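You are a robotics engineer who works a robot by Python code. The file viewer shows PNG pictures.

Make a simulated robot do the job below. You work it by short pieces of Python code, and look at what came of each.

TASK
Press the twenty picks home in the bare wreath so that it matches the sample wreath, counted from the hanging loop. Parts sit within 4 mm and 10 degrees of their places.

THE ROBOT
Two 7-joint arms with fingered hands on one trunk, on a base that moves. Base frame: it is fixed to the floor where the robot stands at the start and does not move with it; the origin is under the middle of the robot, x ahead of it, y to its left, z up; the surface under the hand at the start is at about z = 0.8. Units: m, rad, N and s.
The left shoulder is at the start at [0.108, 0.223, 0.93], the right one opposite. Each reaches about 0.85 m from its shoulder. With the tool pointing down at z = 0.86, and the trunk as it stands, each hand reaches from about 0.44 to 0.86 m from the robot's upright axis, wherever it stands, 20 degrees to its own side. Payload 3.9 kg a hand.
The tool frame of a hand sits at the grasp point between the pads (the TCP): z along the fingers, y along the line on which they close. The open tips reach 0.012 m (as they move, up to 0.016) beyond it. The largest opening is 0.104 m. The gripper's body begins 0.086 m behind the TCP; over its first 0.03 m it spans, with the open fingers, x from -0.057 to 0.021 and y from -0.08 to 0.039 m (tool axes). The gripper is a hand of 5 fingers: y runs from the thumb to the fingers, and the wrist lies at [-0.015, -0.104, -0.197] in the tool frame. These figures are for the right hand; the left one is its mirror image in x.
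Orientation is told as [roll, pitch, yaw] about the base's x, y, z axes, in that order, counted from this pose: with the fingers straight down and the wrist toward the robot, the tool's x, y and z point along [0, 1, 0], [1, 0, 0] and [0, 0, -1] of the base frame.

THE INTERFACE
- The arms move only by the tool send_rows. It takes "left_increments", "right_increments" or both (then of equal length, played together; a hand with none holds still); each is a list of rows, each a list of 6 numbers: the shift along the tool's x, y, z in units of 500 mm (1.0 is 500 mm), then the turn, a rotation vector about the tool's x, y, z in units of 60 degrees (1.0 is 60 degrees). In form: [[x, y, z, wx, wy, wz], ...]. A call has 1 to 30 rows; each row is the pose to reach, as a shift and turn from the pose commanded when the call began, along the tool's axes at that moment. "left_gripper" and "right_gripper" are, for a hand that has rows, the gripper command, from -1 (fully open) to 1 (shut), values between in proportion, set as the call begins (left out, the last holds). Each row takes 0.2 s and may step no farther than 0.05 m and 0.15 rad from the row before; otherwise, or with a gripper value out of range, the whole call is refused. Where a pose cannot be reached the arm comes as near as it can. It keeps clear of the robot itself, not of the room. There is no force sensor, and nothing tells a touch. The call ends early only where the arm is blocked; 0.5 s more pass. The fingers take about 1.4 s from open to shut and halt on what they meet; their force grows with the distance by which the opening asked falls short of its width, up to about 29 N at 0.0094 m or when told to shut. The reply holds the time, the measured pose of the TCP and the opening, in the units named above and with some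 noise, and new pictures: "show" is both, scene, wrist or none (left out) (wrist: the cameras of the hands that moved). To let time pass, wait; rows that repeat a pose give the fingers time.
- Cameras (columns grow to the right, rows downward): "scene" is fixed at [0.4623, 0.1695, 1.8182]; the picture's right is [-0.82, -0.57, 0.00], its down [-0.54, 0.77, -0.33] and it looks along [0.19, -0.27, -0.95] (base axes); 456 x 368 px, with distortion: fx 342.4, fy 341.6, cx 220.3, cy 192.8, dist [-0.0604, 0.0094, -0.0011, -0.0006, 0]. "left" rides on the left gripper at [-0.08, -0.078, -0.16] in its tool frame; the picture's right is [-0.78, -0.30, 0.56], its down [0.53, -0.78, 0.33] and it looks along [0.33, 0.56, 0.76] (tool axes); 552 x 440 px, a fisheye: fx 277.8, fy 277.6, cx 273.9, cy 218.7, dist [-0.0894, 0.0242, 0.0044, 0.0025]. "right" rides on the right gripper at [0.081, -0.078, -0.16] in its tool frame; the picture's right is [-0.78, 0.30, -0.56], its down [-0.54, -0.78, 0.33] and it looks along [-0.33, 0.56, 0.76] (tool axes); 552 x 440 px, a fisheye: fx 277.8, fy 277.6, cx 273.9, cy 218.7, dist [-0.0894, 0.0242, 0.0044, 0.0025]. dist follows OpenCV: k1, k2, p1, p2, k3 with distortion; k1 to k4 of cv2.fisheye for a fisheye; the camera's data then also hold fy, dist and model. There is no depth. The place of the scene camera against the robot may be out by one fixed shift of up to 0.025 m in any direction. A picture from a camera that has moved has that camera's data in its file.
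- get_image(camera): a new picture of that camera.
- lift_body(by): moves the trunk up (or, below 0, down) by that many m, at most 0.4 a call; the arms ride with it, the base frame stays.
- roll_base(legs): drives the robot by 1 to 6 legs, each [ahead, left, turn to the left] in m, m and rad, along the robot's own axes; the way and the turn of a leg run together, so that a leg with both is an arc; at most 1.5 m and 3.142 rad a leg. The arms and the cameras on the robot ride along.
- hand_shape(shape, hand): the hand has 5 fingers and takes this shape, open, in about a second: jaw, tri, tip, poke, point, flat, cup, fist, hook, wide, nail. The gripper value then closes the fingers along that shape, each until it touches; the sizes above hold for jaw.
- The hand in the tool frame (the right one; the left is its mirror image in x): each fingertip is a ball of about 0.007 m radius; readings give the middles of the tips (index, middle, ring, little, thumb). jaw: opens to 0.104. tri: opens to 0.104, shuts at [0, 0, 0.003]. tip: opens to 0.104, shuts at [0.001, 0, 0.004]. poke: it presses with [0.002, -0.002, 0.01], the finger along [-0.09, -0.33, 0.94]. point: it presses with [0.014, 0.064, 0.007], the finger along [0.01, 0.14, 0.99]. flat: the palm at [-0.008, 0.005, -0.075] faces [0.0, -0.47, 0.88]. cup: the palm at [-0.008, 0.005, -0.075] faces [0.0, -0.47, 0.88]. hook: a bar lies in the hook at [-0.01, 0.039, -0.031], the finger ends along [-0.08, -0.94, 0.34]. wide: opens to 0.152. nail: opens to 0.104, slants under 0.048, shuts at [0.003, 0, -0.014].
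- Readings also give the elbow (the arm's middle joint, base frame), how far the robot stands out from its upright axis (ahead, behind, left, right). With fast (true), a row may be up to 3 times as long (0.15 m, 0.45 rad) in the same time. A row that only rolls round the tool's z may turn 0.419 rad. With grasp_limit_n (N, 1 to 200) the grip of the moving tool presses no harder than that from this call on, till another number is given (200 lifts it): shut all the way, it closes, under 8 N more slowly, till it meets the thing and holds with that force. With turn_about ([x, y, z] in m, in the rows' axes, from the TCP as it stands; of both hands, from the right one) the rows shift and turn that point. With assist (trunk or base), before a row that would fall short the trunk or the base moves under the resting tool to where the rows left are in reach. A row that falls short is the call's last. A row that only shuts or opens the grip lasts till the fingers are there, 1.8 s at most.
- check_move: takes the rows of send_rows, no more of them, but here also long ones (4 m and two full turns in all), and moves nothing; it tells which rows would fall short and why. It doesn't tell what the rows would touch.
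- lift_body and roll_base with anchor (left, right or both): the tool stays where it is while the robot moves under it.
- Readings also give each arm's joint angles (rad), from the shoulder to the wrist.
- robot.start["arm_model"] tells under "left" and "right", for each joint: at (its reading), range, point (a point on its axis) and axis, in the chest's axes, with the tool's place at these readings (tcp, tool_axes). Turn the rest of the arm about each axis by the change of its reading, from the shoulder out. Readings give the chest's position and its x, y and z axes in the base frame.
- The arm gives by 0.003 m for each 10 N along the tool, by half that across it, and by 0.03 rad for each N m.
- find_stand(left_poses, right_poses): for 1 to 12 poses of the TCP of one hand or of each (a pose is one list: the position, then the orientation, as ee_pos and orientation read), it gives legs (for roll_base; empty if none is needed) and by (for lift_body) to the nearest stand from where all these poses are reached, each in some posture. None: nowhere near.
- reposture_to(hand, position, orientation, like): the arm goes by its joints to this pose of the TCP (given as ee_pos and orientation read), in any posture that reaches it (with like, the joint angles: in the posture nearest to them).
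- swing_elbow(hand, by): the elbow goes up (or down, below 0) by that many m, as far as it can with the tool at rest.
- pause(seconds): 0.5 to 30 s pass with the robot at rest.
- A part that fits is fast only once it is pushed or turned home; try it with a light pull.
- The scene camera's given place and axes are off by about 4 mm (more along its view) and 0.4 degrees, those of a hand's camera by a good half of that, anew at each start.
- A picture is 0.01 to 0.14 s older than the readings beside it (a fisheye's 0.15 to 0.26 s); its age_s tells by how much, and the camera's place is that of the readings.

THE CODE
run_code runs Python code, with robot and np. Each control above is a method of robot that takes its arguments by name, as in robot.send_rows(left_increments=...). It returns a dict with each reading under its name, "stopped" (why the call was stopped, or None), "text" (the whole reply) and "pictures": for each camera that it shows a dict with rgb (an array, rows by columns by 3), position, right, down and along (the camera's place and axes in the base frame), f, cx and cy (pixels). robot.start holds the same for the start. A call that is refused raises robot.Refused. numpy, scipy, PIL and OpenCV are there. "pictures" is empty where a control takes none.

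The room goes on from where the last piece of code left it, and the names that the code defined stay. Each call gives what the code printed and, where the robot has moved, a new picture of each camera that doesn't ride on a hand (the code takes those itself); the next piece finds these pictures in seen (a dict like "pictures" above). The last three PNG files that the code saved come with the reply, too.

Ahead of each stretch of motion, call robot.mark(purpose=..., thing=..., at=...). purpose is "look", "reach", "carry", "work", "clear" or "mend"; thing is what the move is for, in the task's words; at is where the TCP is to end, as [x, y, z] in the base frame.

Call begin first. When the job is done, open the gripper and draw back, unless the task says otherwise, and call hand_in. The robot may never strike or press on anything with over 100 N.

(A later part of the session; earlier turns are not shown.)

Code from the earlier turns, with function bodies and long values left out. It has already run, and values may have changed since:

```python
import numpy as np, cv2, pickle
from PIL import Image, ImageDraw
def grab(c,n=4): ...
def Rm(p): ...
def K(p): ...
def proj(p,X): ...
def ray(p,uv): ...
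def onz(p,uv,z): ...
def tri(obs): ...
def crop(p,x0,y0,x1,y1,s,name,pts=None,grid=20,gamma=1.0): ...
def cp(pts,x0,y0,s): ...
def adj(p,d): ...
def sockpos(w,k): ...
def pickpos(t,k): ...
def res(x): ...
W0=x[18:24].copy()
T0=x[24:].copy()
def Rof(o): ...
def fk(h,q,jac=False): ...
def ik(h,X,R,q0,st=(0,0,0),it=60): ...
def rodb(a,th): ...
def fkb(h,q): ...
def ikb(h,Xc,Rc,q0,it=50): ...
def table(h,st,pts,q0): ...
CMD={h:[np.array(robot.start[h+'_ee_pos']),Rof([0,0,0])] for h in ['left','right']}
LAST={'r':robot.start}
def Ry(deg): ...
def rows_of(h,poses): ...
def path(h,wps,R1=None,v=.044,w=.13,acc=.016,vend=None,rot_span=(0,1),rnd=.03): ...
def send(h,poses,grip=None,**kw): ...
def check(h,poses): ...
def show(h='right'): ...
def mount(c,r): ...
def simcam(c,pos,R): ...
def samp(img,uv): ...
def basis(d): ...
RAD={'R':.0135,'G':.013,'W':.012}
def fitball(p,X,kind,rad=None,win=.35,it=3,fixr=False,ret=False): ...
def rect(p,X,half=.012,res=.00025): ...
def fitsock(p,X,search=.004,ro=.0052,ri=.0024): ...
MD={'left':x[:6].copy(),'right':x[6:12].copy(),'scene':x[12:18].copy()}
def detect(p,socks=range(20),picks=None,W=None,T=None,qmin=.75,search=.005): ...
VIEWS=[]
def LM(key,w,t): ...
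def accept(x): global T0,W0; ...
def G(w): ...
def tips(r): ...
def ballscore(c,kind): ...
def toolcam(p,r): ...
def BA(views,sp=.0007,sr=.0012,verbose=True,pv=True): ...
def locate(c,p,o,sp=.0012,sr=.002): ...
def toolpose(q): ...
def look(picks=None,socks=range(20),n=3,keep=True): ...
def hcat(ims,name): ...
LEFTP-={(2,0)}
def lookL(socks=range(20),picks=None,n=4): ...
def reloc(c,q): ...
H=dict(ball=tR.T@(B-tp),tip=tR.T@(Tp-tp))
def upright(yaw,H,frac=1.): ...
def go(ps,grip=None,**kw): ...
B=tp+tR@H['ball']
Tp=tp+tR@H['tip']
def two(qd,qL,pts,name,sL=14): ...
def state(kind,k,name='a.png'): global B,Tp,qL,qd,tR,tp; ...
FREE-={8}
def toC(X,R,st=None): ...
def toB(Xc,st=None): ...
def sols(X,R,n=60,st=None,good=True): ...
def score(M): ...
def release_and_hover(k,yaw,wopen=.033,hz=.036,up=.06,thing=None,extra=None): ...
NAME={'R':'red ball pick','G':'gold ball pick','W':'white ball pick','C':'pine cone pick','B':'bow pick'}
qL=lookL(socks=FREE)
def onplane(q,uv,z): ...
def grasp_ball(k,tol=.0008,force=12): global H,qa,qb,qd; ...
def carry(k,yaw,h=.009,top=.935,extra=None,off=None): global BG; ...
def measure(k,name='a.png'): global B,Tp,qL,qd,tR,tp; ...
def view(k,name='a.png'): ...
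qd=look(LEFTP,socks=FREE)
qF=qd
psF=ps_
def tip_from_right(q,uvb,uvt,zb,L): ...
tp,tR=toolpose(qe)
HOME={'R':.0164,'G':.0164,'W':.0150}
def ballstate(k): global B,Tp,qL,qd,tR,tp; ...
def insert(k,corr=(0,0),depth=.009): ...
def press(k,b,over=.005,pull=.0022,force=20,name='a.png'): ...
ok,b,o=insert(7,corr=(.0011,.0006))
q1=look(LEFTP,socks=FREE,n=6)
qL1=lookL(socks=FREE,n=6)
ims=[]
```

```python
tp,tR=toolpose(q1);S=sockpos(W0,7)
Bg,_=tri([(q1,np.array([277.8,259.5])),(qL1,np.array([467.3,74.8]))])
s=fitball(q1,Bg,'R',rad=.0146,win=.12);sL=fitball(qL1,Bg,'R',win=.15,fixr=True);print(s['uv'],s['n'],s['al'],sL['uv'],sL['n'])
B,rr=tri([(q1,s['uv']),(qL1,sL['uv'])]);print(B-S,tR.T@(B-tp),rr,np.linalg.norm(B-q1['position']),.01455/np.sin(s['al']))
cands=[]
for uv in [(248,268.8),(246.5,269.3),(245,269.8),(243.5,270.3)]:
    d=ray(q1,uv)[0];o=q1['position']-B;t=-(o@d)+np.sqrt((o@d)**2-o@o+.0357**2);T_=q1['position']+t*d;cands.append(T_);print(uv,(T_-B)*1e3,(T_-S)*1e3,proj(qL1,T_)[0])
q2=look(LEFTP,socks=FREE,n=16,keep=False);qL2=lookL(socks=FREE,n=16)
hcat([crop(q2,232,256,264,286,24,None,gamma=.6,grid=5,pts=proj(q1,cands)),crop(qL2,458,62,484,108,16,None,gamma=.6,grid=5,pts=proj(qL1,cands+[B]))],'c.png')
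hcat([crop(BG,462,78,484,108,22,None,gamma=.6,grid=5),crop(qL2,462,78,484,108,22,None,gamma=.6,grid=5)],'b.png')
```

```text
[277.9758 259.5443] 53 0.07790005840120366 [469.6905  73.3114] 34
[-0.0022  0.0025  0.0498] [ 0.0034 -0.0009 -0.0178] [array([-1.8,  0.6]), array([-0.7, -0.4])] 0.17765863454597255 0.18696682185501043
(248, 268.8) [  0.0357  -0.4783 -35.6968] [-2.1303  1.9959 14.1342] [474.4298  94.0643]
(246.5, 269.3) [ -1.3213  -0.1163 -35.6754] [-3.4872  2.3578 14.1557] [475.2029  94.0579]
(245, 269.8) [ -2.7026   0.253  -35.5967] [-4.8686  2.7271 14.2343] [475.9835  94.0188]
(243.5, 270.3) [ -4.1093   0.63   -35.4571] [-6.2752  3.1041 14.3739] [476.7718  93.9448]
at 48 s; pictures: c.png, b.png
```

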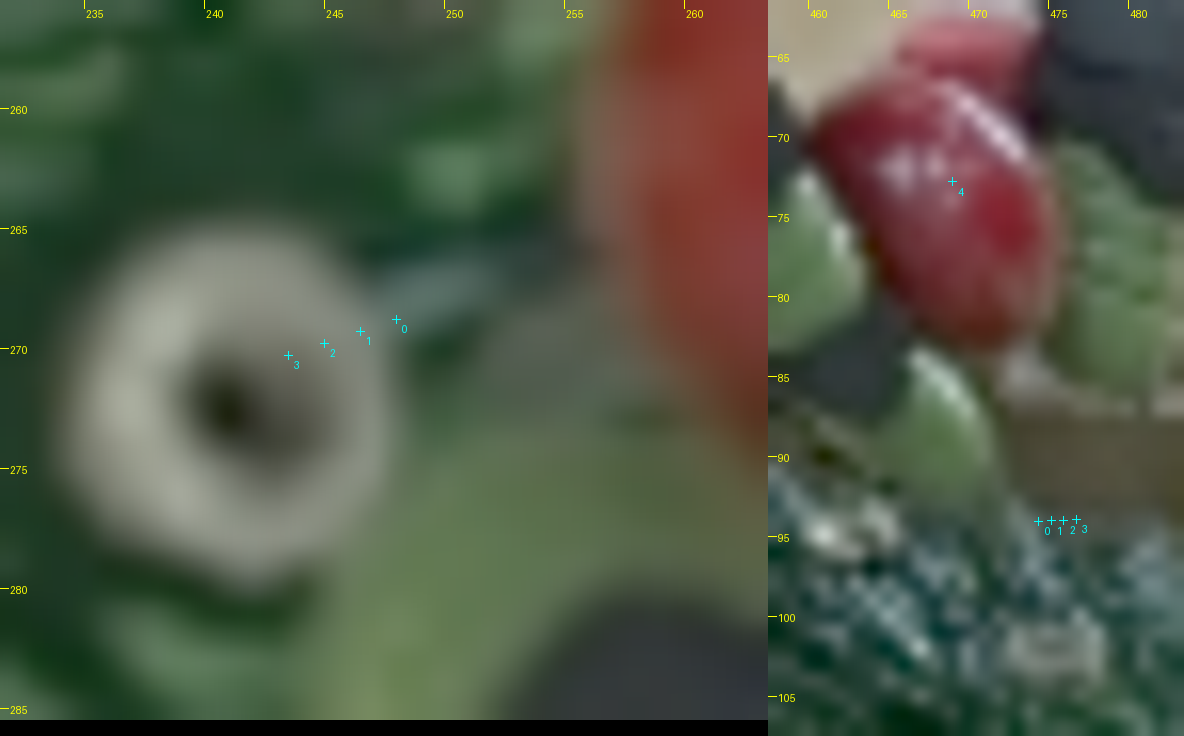

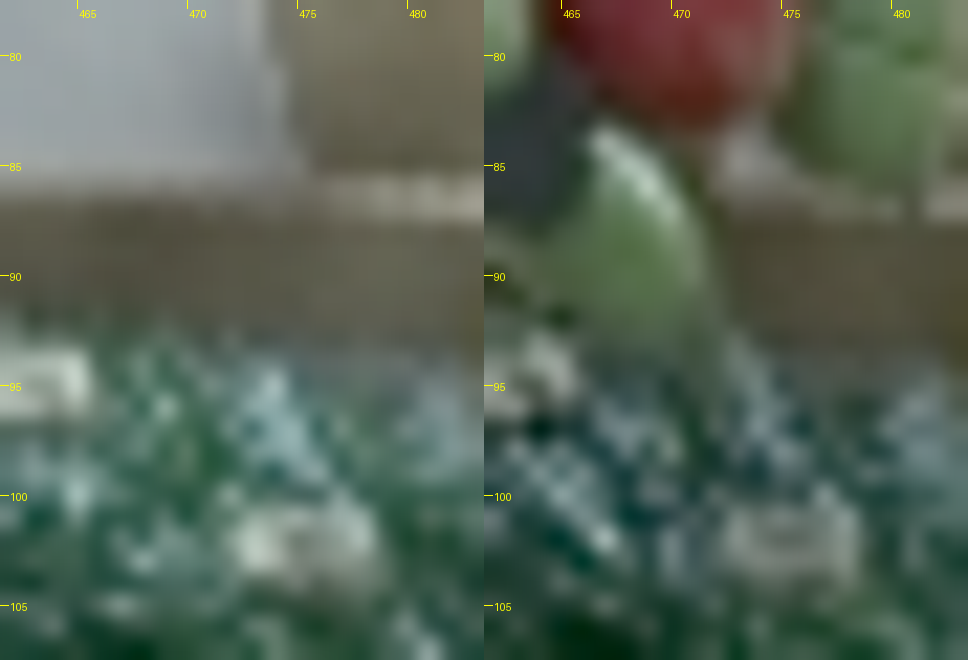

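```python
def outline(q,X,rad,n=24):
    d=X-q['position'];D=np.linalg.norm(d);d=d/D;a,b=basis(d);al=np.arcsin(rad/D);ph=np.linspace(0,2*np.pi,n,endpoint=False)
    return proj(q,q['position']+np.cos(al)*d+np.sin(al)*(np.cos(ph)[:,None]*a+np.sin(ph)[:,None]*b))
def dots(im,x0,y0,s,pts,col='cyan'):
    d=ImageDraw.Draw(im)
    for u,v in pts:a,b=(u-x0+.5)*s,(v-y0+.5)*s;d.ellipse([a-1.5,b-1.5,a+1.5,b+1.5],fill=col)
    return im
ims=[]
for D in (.182,.185,.188):
    B=q1['position']+s['d']*D;print(D,(B-S)*1e3,tR.T@(B-tp)*1e3,proj(qL1,B)[0]);cands=[]
    for uv in [(249.5,268.3),(248,268.8),(246.5,269.3)]:
        d=ray(q1,uv)[0];o=q1['position']-B;t=-(o@d)+np.sqrt((o@d)**2-o@o+.0357**2);T_=q1['position']+t*d;cands.append(T_);print('  ',uv,(T_-B)*1e3,(T_-S)*1e3,proj(qL1,T_)[0])
    ims.append(dots(crop(qL2,456,60,484,108,16,None,gamma=.6,grid=5,pts=proj(qL1,cands)),456,60,16,outline(qL1,B,.0142)))
hcat(ims,'a.png')
```

```text
0.182 [ 1.3445  1.4123 47.197 ] [  0.806    1.678  -15.0526] [467.3791  74.5119]
   (249.5, 268.3) [ -0.5276  -0.2792 -35.695 ] [ 0.8169  1.1331 11.502 ] [473.1049  95.565 ]
   (248, 268.8) [ -1.9293   0.0962 -35.6477] [-0.5848  1.5086 11.5493] [473.8955  95.5453]
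   (246.5, 269.3) [ -3.3579   0.4798 -35.5385] [-2.0134  1.8922 11.6585] [474.6945  95.4904]
0.185 [ 3.1302  0.8577 44.8511] [ -0.458    2.9945 -12.6715] [466.7217  75.9468]
   (249.5, 268.3) [ -0.8966  -0.1704 -35.6883] [2.2336 0.6873 9.1627] [472.6148  96.895 ]
   (248, 268.8) [ -2.3269   0.2132 -35.6234] [0.8033 1.0709 9.2276] [473.4161  96.867 ]
   (246.5, 269.3) [ -3.7855   0.6054 -35.4936] [-0.6553  1.4631  9.3575] [474.2263  96.8024]
0.188 [ 4.916   0.3031 42.5051] [ -1.7219   4.3109 -10.2905] [466.0662  77.3726]
   (249.5, 268.3) [ -1.2682  -0.0608 -35.6774] [3.6477 0.2423 6.8277] [472.126   98.2146]
   (248, 268.8) [ -2.7276   0.3311 -35.5941] [2.1884 0.6342 6.911 ] [472.9382  98.178 ]
   (246.5, 269.3) [ -4.2167   0.732  -35.4425] [0.6992 1.0351 7.0626] [473.7597  98.1031]
at 48 s; pictures: a.png
```

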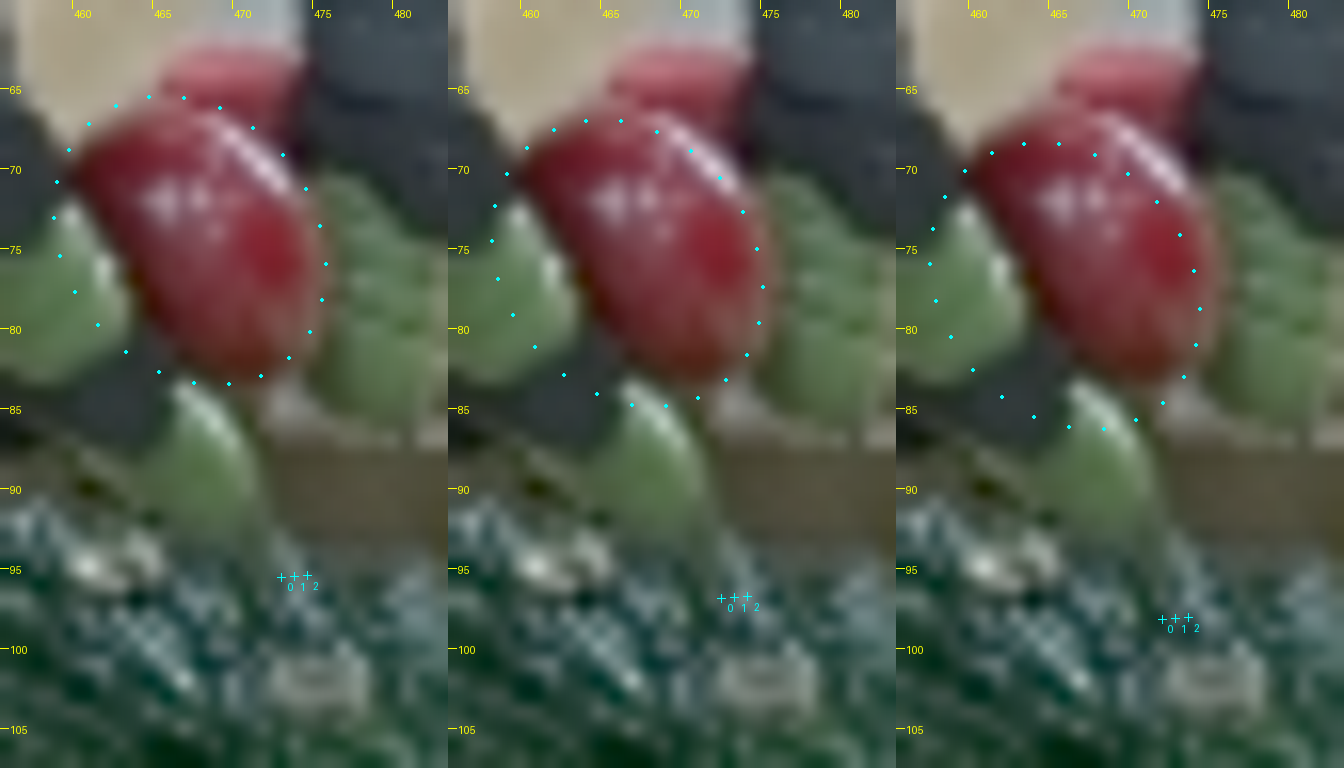

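```python
qs=adj(psF,MD['scene']);os_=detect(qs,socks=FREE,picks=LEFTP);qs,e,rms=locate('scene',psF,os_);print(len(os_),e,rms)
Xg=onz(qF,(177,302),.818)[0];sF=fitball(qF,Xg,'R',rad=.0145);sS=fitball(qs,Xg,'R');BF,rr=tri([(qF,sF['uv']),(qs,sS['uv'])]);print(sF['uv'],sF['al'],sF['n'],BF,rr,'r',np.linalg.norm(BF-qF['position'])*np.sin(sF['al']))
for k,v in qF['o'].items():
    if k[0]=='p':print(k,round(v['r']*1e3,2),round(v['al']*278,1))
hcat([crop(qF,155,280,200,350,14,None,grid=5,pts=[sF['uv']]),crop(qs,305,180,332,204,28,None,grid=5,pts=[sS['uv']])],'a.png')
for z in (.0,.001,.002):
  for uv in [(176.3,339.5),(176.3,341)]:
    T_=onz(qF,uv,BF[2]-.0143+z)[0];print(z,uv,T_-BF,np.linalg.norm(T_-BF),proj(qs,T_))
```

```text
29 [ 0.     -0.0001 -0.      0.0001 -0.0001  0.0004] 0.14507087919885295
[177.038  301.7478] 0.06307202651980787 88 [ 0.4207 -0.3034  0.8246] [array([ 0., -0.]), array([0., 0.])] r 0.014340997181079179
('p', (0, 1)) 14.23 15.9
('p', (1, 2)) 14.35 14.1
('p', (2, 1)) 12.94 9.5
('p', (0, 2)) 14.36 17.9
('p', (2, 2)) 13.21 10.2
('p', (1, 0)) 14.02 11.4
('p', (1, 1)) 14.11 12.9
('p', (0, 3)) 14.36 17.9
0.0 (176.3, 339.5) [-0.029  -0.0152 -0.0143] 0.03569941512018086 [[325.2491 194.8275]]
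0.0 (176.3, 341) [-0.0302 -0.0157 -0.0143] 0.03694238356068091 [[325.6733 194.9211]]
0.001 (176.3, 339.5) [-0.029  -0.015  -0.0133] 0.03523694766386187 [[325.3136 194.7936]]
0.001 (176.3, 341) [-0.0303 -0.0154 -0.0133] 0.03648825467915255 [[325.7363 194.8868]]
0.002 (176.3, 339.5) [-0.029  -0.0147 -0.0123] 0.034798872323770776 [[325.3782 194.7596]]
0.002 (176.3, 341) [-0.0303 -0.0152 -0.0123] 0.03605789632611956 [[325.7995 194.8526]]
at 48 s; pictures: a.png
```

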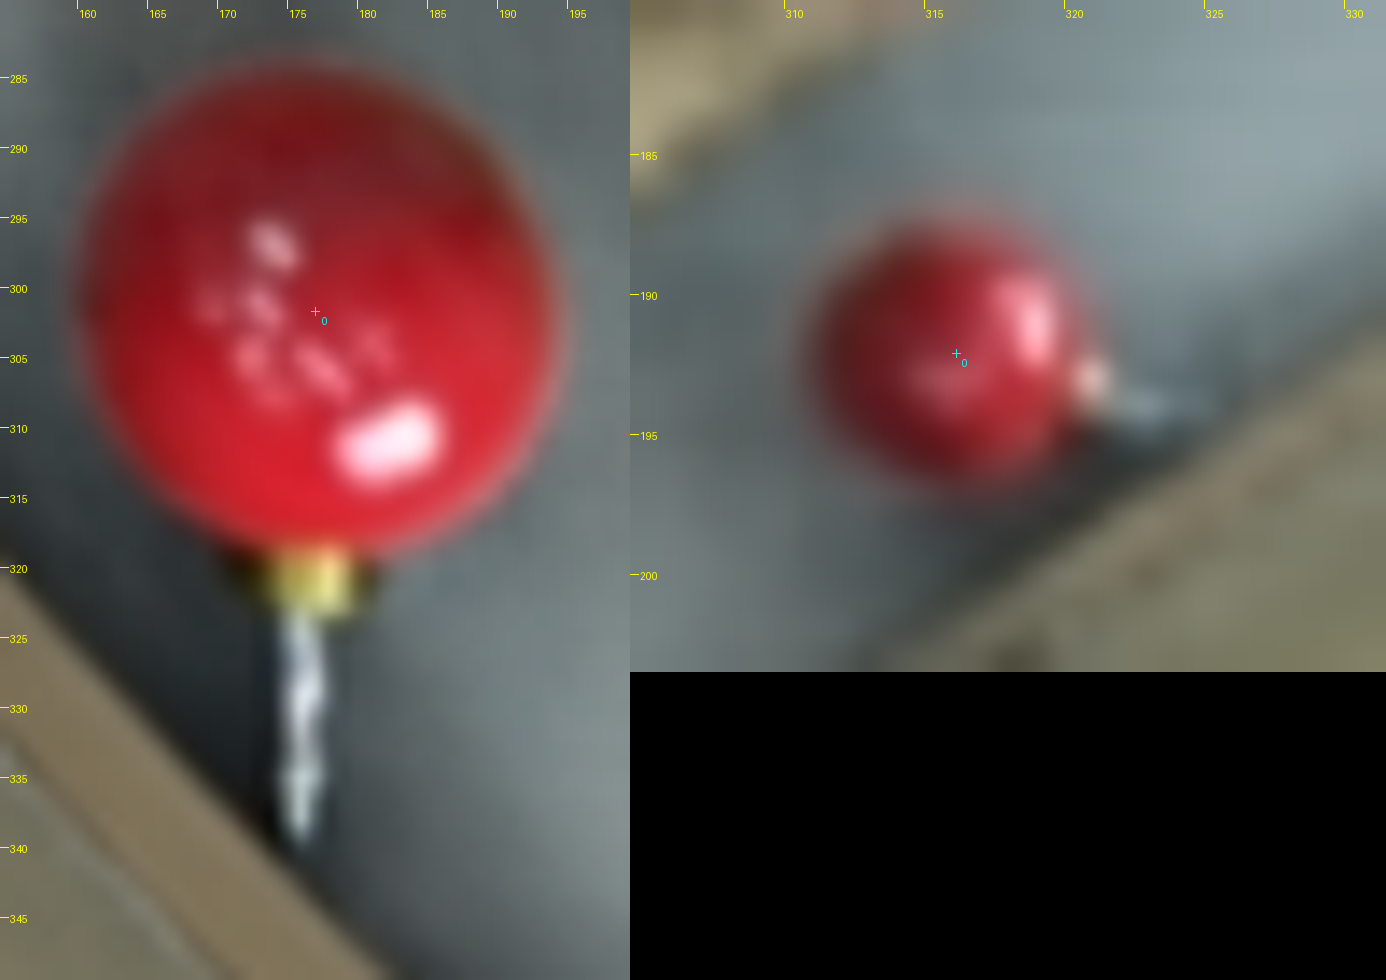

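```python
RAD.update({'R':.0142,'G':.0142,'W':.013})
B=q1['position']+s['d']*.1825;Tp=S+[-.0003,.0014,.0104];H.update(ball=tR.T@(B-tp),tip=tR.T@(Tp-tp))
robot.mark(purpose='mend',thing='red ball pick that slid up in the fingers, into socket 7',at=(tp-[0,0,.02]).tolist())
c,R=CMD['right'];a=c+[.0003,-.0015,0]
go([(a-[0,0,z],R) for z in (.002,.005,.008)]);show()
def bs2(k,name='a.png',n=8):
    global qd,qL,tp,tR,B,Tp
    S=sockpos(W0,k);qd=look(LEFTP,socks=FREE-{k},n=n);tp,tR=toolpose(qd);qL=lookL(socks=FREE-{k},n=n);B=tp+tR@H['ball'];Tp=tp+tR@H['tip']
    s=fitball(qd,B,H['kind'],rad=.0145,win=.15);print('ball px',s['uv'],'pred',proj(qd,B)[0],'tip-sock',(Tp-S)*1e3,'tool-cmd',(tp-CMD['right'][0])*1e3,LAST['r']['right_grip_width']);view(k,name)
bs2(7)
```

```text
t 49.5 pos [0.5842, 0.0418, 0.8538] ori [-0.048, 0.022, 0.521] w 0.0112 cmd [0.5845 0.0418 0.854 ] q [-0.752, 2.365, 1.566, 2.276, 1.508, -1.232, 0.927]
ball px [282.8002 253.1269] pred [277.9758 259.5443] tip-sock [ 0.5161 -0.3829  2.2501] tool-cmd [ 2.2985  0.0115 -0.9088] 0.0112
at 49 s; pictures: scene, a.png
```

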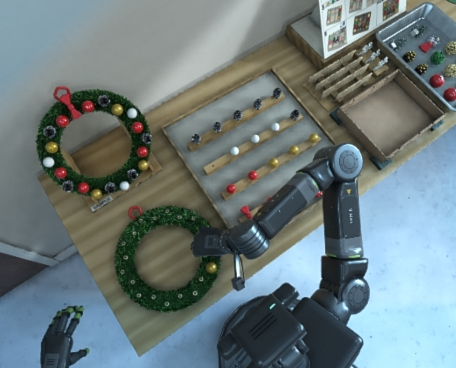

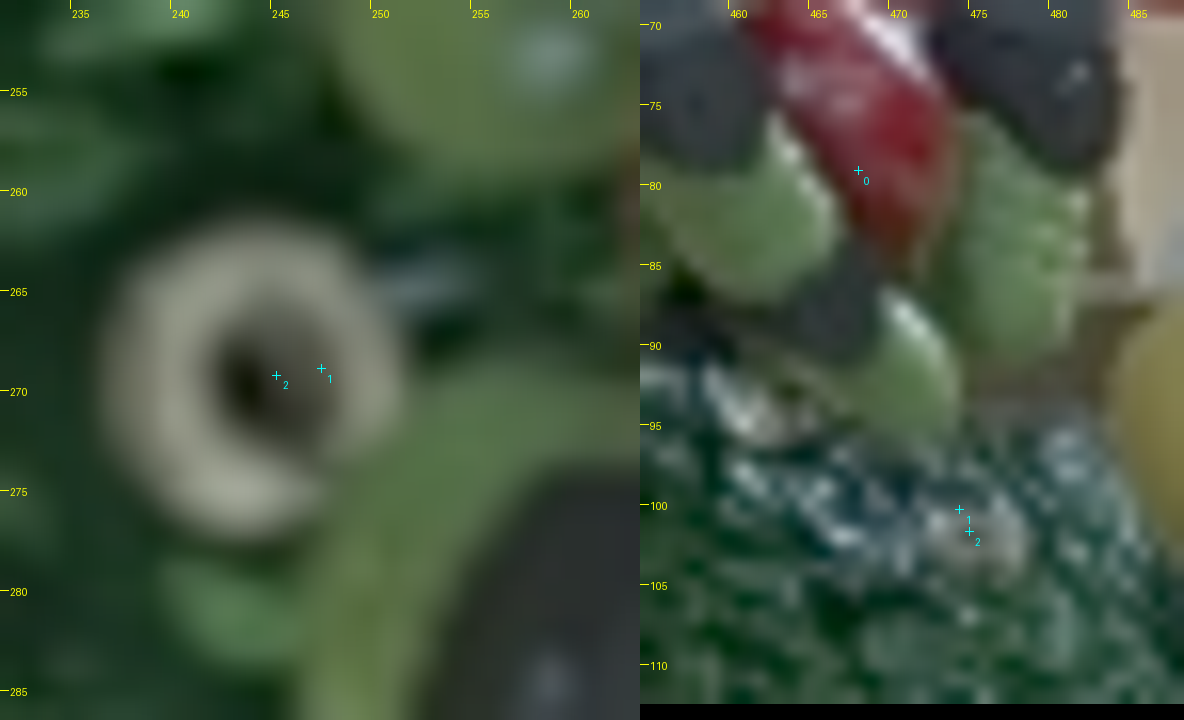

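```python
print(LAST['r']['right_fingertips'],LAST['r']['right_grip_width'])
S=sockpos(W0,7);s=fitball(qd,B,'R',rad=.0145,win=.3);print(s['uv'],s['al'],s['n']);ims=[]
for D in (.176,.179,.182):
    B_=qd['position']+s['d']*D;print(D,(B_-S)*1e3,tR.T@(B_-tp)*1e3);cands=[]
    for uv in [(252,264.7),(250,265.2),(248,265.8)]:
        d=ray(qd,uv)[0];o=qd['position']-B_;t=-(o@d)+np.sqrt((o@d)**2-o@o+.0365**2);T_=qd['position']+t*d;cands.append(T_);print('  ',uv,(T_-B_)*1e3,(T_-S)*1e3)
    ims.append(dots(crop(qL,456,60,484,108,16,None,gamma=.6,grid=5,pts=proj(qL,cands)),456,60,16,outline(qL,B_,.0142)))
hcat(ims,'a.png')
crop(qd,215,205,335,315,9,'b.png',gamma=.7,grid=10)
```

```text
[[0.0092, 0.0104, 0.0028], [-0.0092, 0.0111, 0.003], [-0.025, -0.0055, -0.0613], [-0.0366, -0.0077, -0.0679], [0.0017, -0.0111, 0.0012]] 0.0112
[285.1886 258.1345] 0.07457345156783958 45
0.176 [ 1.8179 -0.7494 46.6725] [  0.2689   1.089  -22.6491]
   (252, 264.7) [ -0.9257   2.4981 -36.4026] [ 0.8922  1.7487 10.2699]
   (250, 265.2) [ -2.7244   3.0915 -36.2667] [-0.9065  2.3421 10.4058]
   (248, 265.8) [ -4.6144   3.6364 -36.0241] [-2.7965  2.8871 10.6484]
0.179 [ 3.6631 -1.3277 44.3789] [ -1.0473   2.4403 -20.3164]
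   (252, 264.7) [ -1.3464   2.6592 -36.3781] [2.3167 1.3315 8.0008]
   (250, 265.2) [ -3.1854   3.2653 -36.2138] [0.4777 1.9376 8.1651]
   (248, 265.8) [ -5.1193   3.823  -35.9364] [-1.4562  2.4953  8.4425]
0.182 [ 5.5083 -1.9061 42.0853] [ -2.3636   3.7916 -17.9837]
   (252, 264.7) [ -1.7708   2.8215 -36.3477] [3.7375 0.9154 5.7376]
   (250, 265.2) [ -3.6509   3.4405 -36.1536] [1.8574 1.5344 5.9317]
   (248, 265.8) [ -5.63     4.0113 -35.8394] [-0.1217  2.1052  6.2459]
at 49 s; pictures: a.png, b.png
```

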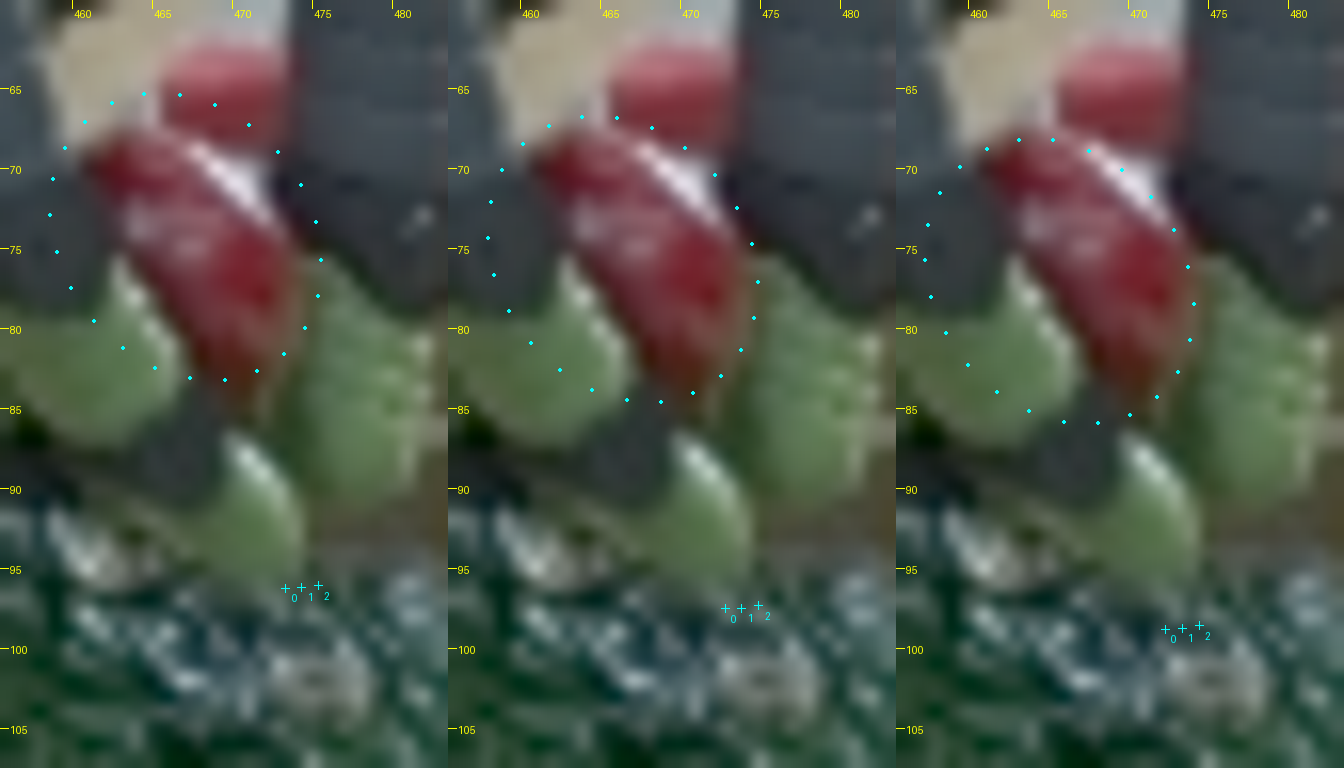

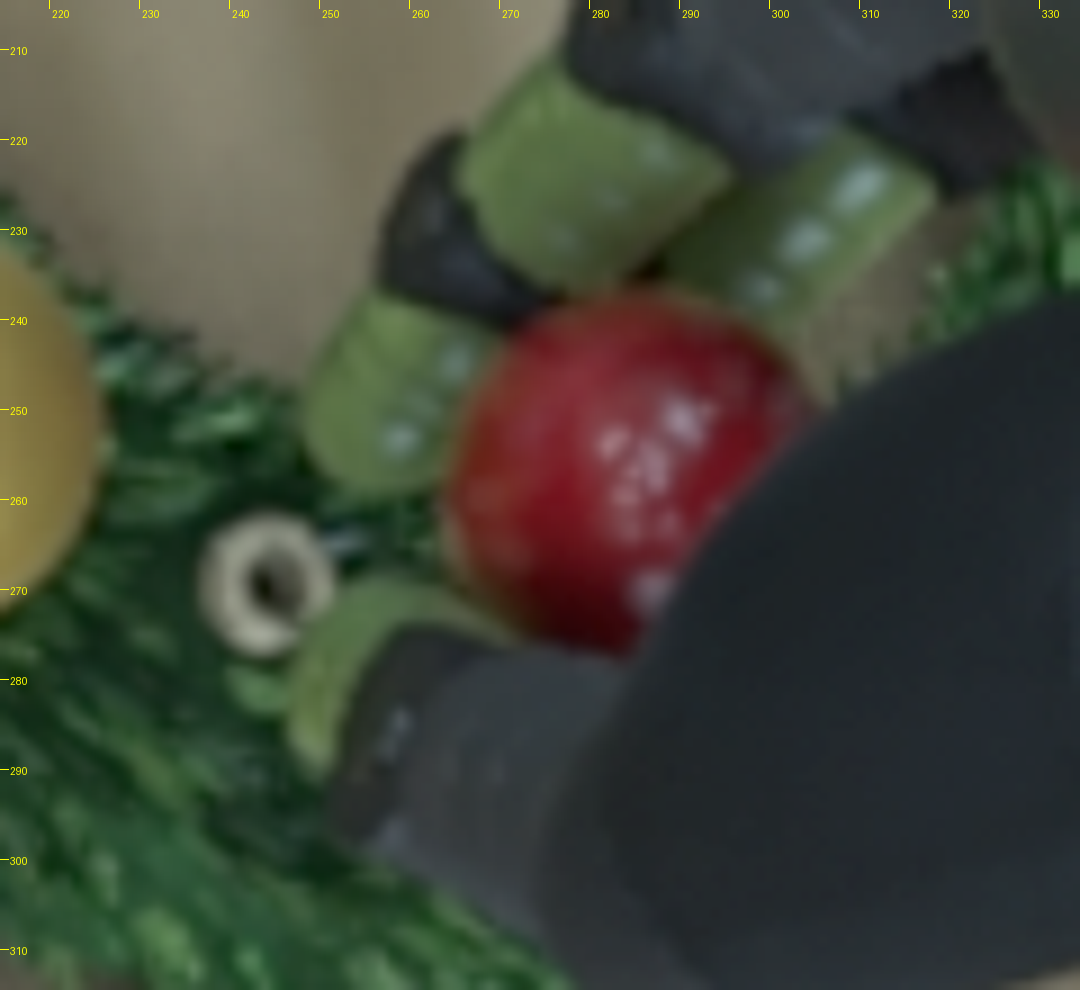

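```python
c,R=CMD['right'];a=c+[-.001,-.0012,.003]
r=go([(a,R),(a,R)],G(.0145));show();print(r['right_fingertips'])
def study(k,Ds,uvs=None,box=None):
    global qd,qL,tp,tR,s
    S=sockpos(W0,k);qd=look(LEFTP,socks=FREE-{k},n=8);tp,tR=toolpose(qd);qL=lookL(socks=FREE-{k},n=8)
    a=qd['rgb'].astype(float);m=(a[...,0]-a[...,1]>35);m[:225]=0;m[300:]=0;m[:,:235]=0;m[:,320:]=0;yy,xx=np.nonzero(m);u0=np.array([xx.min()+21.5,yy.min()+21.5])
    s=fitball(qd,qd['position']+ray(qd,u0)[0]*.187,'R',rad=.0145,win=.2);print(u0,s['uv'],s['al'],s['n'],'tool-sock',(tp-S)*1e3);ims=[]
    for D in Ds:
        B_=qd['position']+s['d']*D;print(D,(B_-S)*1e3,tR.T@(B_-tp)*1e3)
        ims.append(dots(crop(qL,456,60,484,108,16,None,gamma=.6,grid=5,pts=proj(qL,[S])),456,60,16,outline(qL,B_,.0142)))
    hcat(ims,'a.png');crop(qd,220,225,320,305,12,'b.png',gamma=.6,grid=10,pts=proj(qd,[S,S+[0,0,.01],S+[0,0,.02],S+[0,0,.04]]))
study(7,(.181,.184,.187))
```

```text
t 50.4 pos [0.5837, 0.0401, 0.8569] ori [-0.045, 0.023, 0.522] w 0.0136 cmd [0.5835 0.0406 0.857 ] q [-0.747, 2.36, 1.567, 2.274, 1.518, -1.234, 0.922]
[[0.0091, 0.0138, 0.0042], [-0.0079, 0.014, 0.0038], [-0.0253, -0.0063, -0.0566], [-0.0371, -0.0075, -0.064], [0.0002, -0.0145, 0.0026]]
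[279.5 260.5] [278.2717 259.4   ] 0.07647412858411463 54 tool-sock [ 0.3357 -4.2814 26.5351]
0.181 [ 0.8694 -1.8342 42.4133] [  1.1243   1.375  -15.9761]
0.184 [ 2.6585 -2.3859 40.0692] [ -0.1414   2.6937 -13.5973]
0.187 [ 4.4476 -2.9376 37.7251] [ -1.407    4.0124 -11.2184]
at 51 s; pictures: scene, a.png, b.png
```

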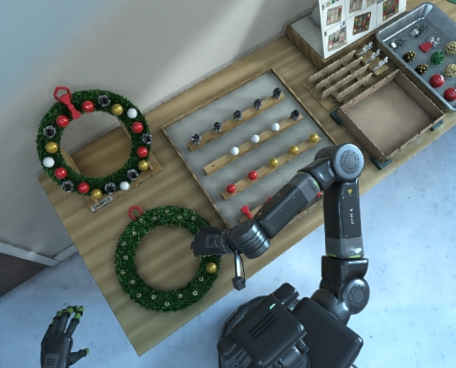

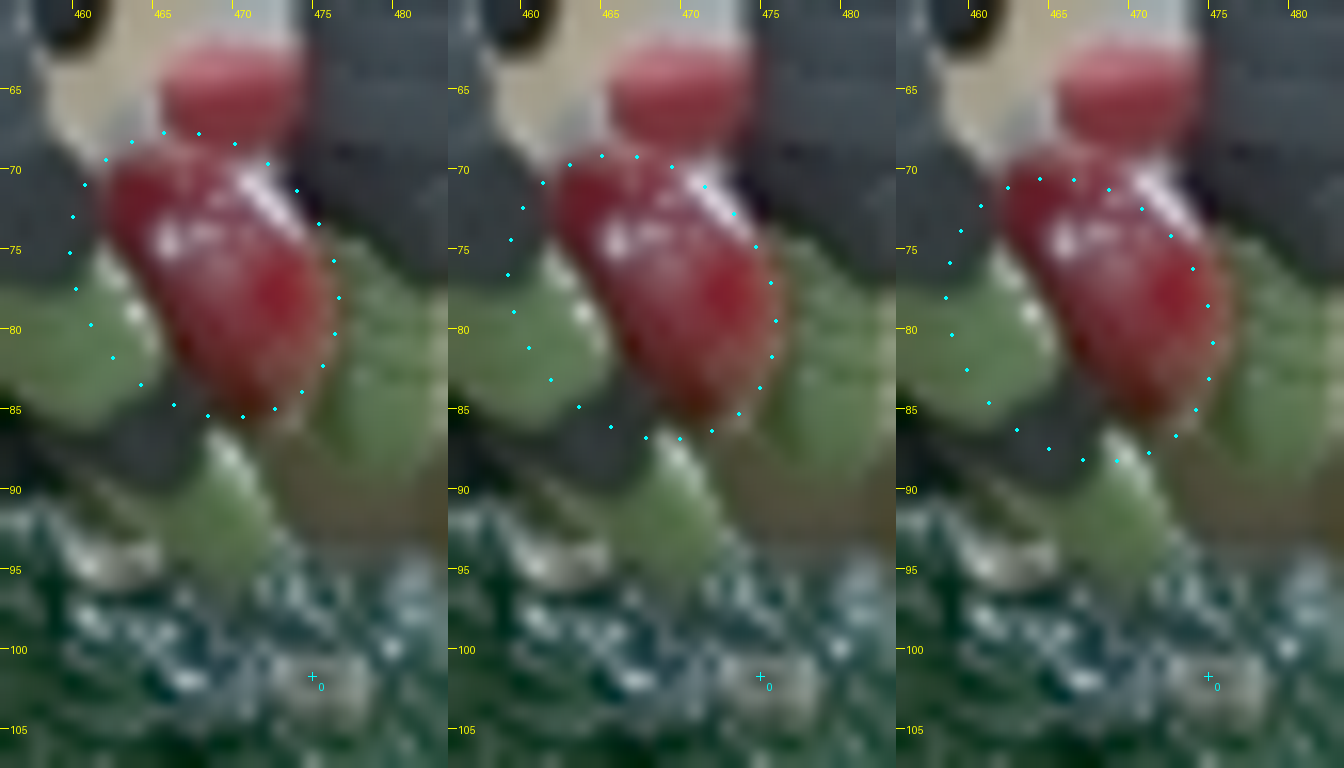

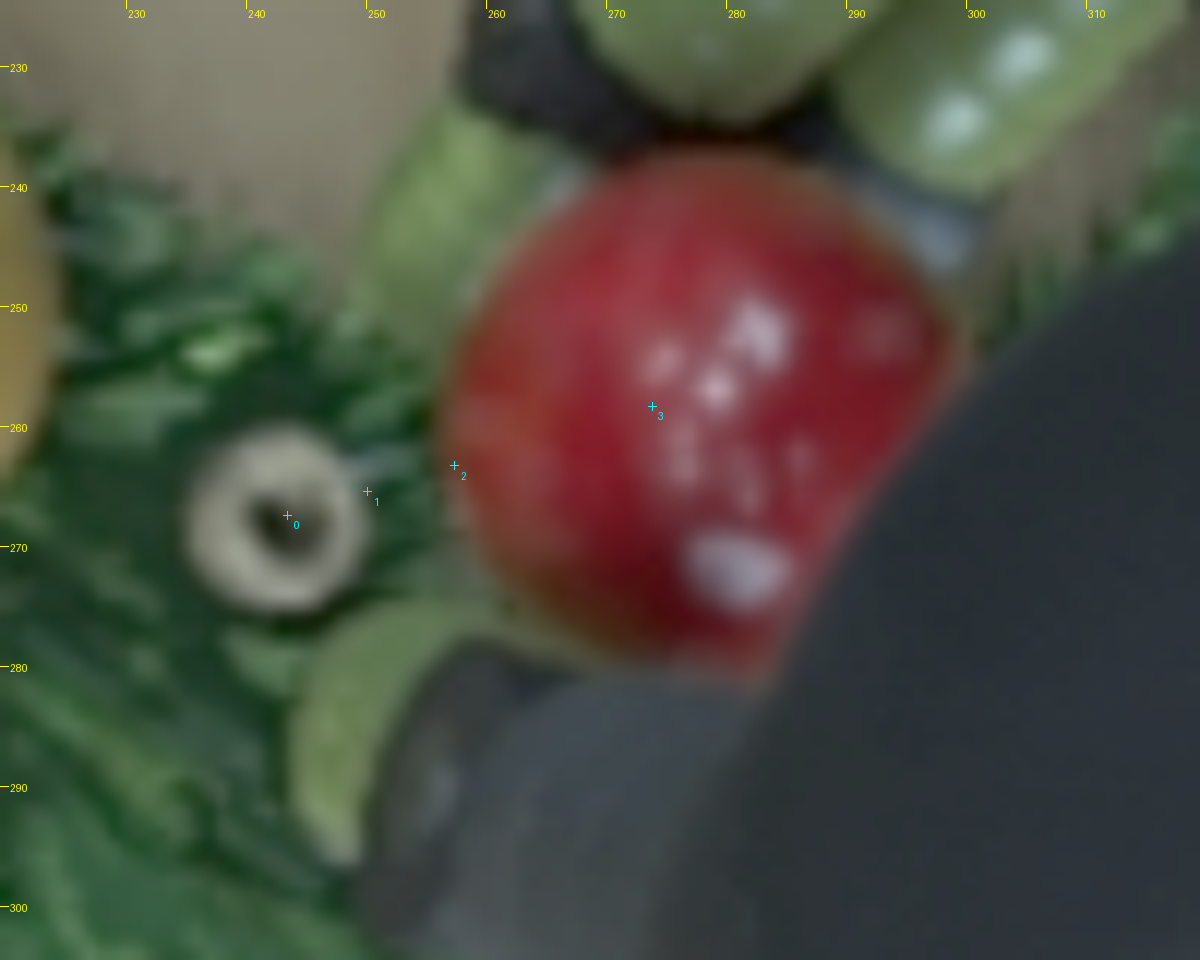

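```python
c,R=CMD['right'];a=c+[-.0003,-.0013,0]
r=go([(a-[0,0,z],R) for z in (0,.003,.006,.009,.012)]);show();print(r['right_fingertips'])
study(7,(.178,.182,.186))
```

```text
t 52.0 pos [0.5847, 0.0394, 0.8448] ori [-0.046, 0.021, 0.523] w 0.0144 cmd [0.5832 0.0393 0.845 ] q [-0.766, 2.354, 1.562, 2.293, 1.485, -1.23, 0.937]
[[0.0088, 0.0155, 0.0034], [-0.0075, 0.0149, 0.0034], [-0.0252, -0.0069, -0.0565], [-0.0362, -0.0085, -0.0623], [0.0002, -0.0145, 0.0026]]
[256.5 254.5] [252.1127 254.8461] 0.08132798062080182 68 tool-sock [ 0.6826 -4.8897 14.345 ]
0.178 [-10.1869   8.9612  23.689 ] [ 16.975   -2.6877 -10.0959]
0.182 [-8.0172  8.4627 20.3657] [15.6152 -0.9911 -6.7385]
0.186 [-5.8475  7.9643 17.0425] [14.2554  0.7055 -3.381 ]
at 52 s; pictures: scene, a.png, b.png
```

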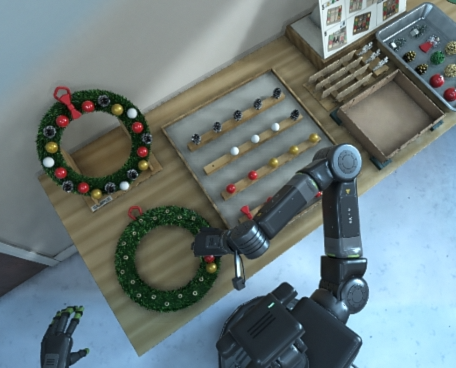

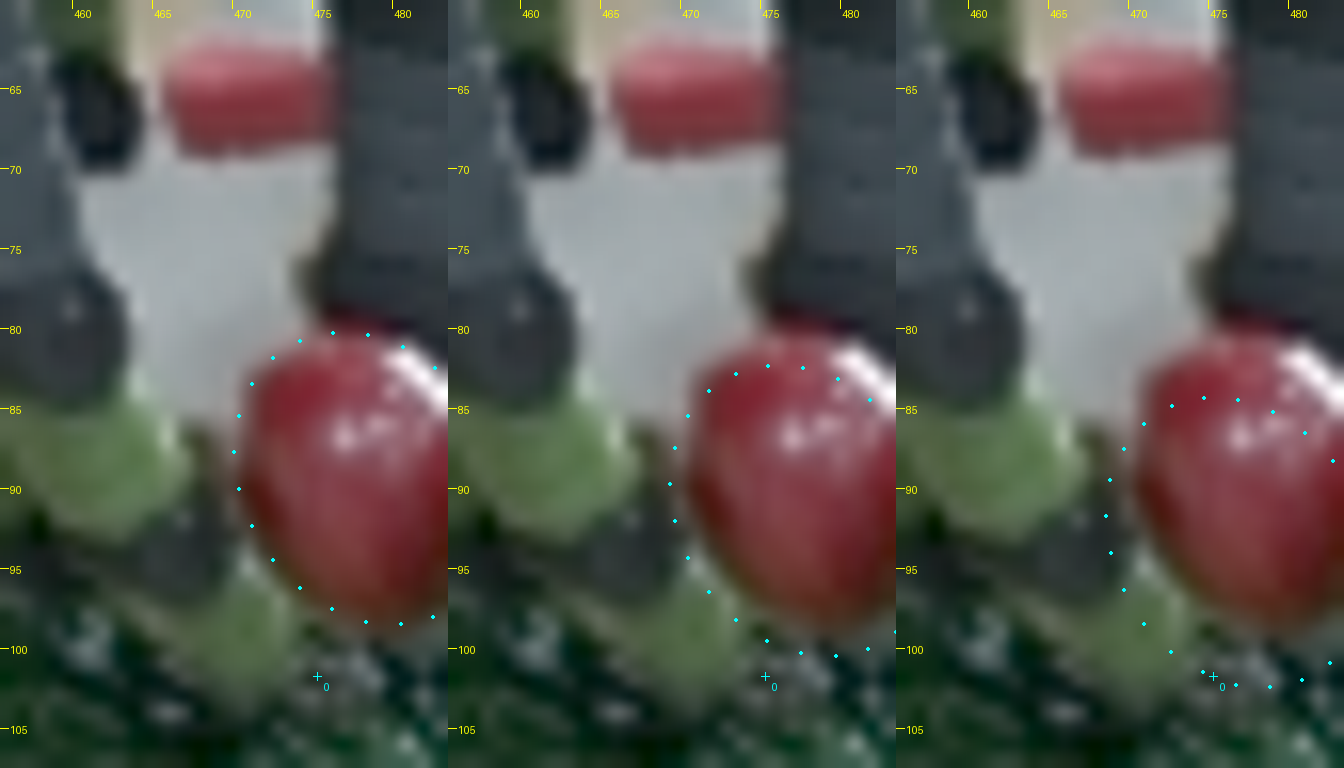

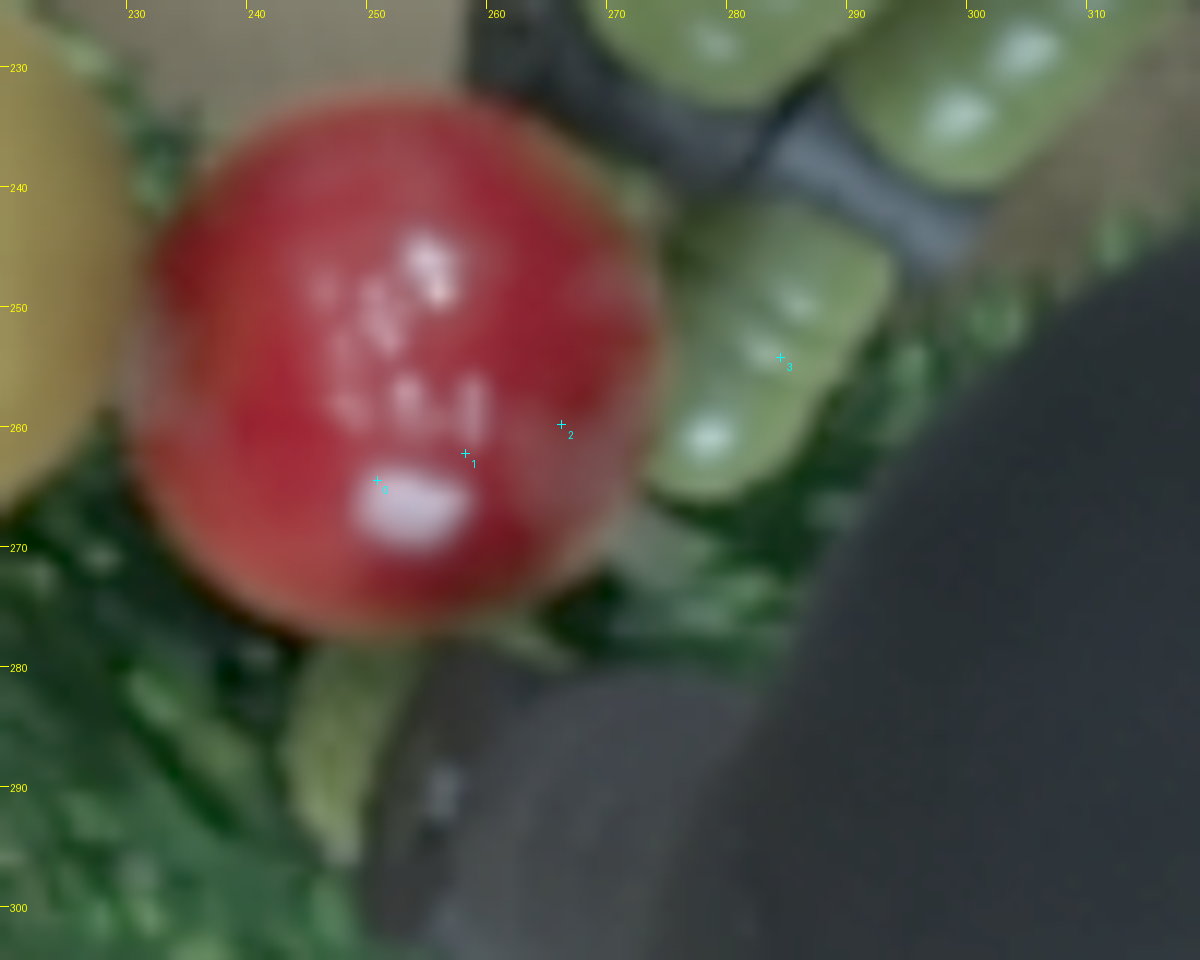

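```python
import time;time.sleep(1.5)
qd=look(LEFTP,socks=FREE-{7},n=8);tp,tR=toolpose(qd);qL=lookL(socks=FREE-{7},n=8);ps_=grab('scene',6)
crop(qd,160,195,330,330,7,'a.png',gamma=.6,grid=10,pts=proj(qd,[S]))
crop(qL,445,60,520,125,15,'b.png',gamma=.6,grid=5,pts=proj(qL,[S]))
crop(ps_,180,225,250,285,14,'c.png',gamma=.6,grid=10)
```

```text
at 52 s; pictures: a.png, b.png, c.png
```

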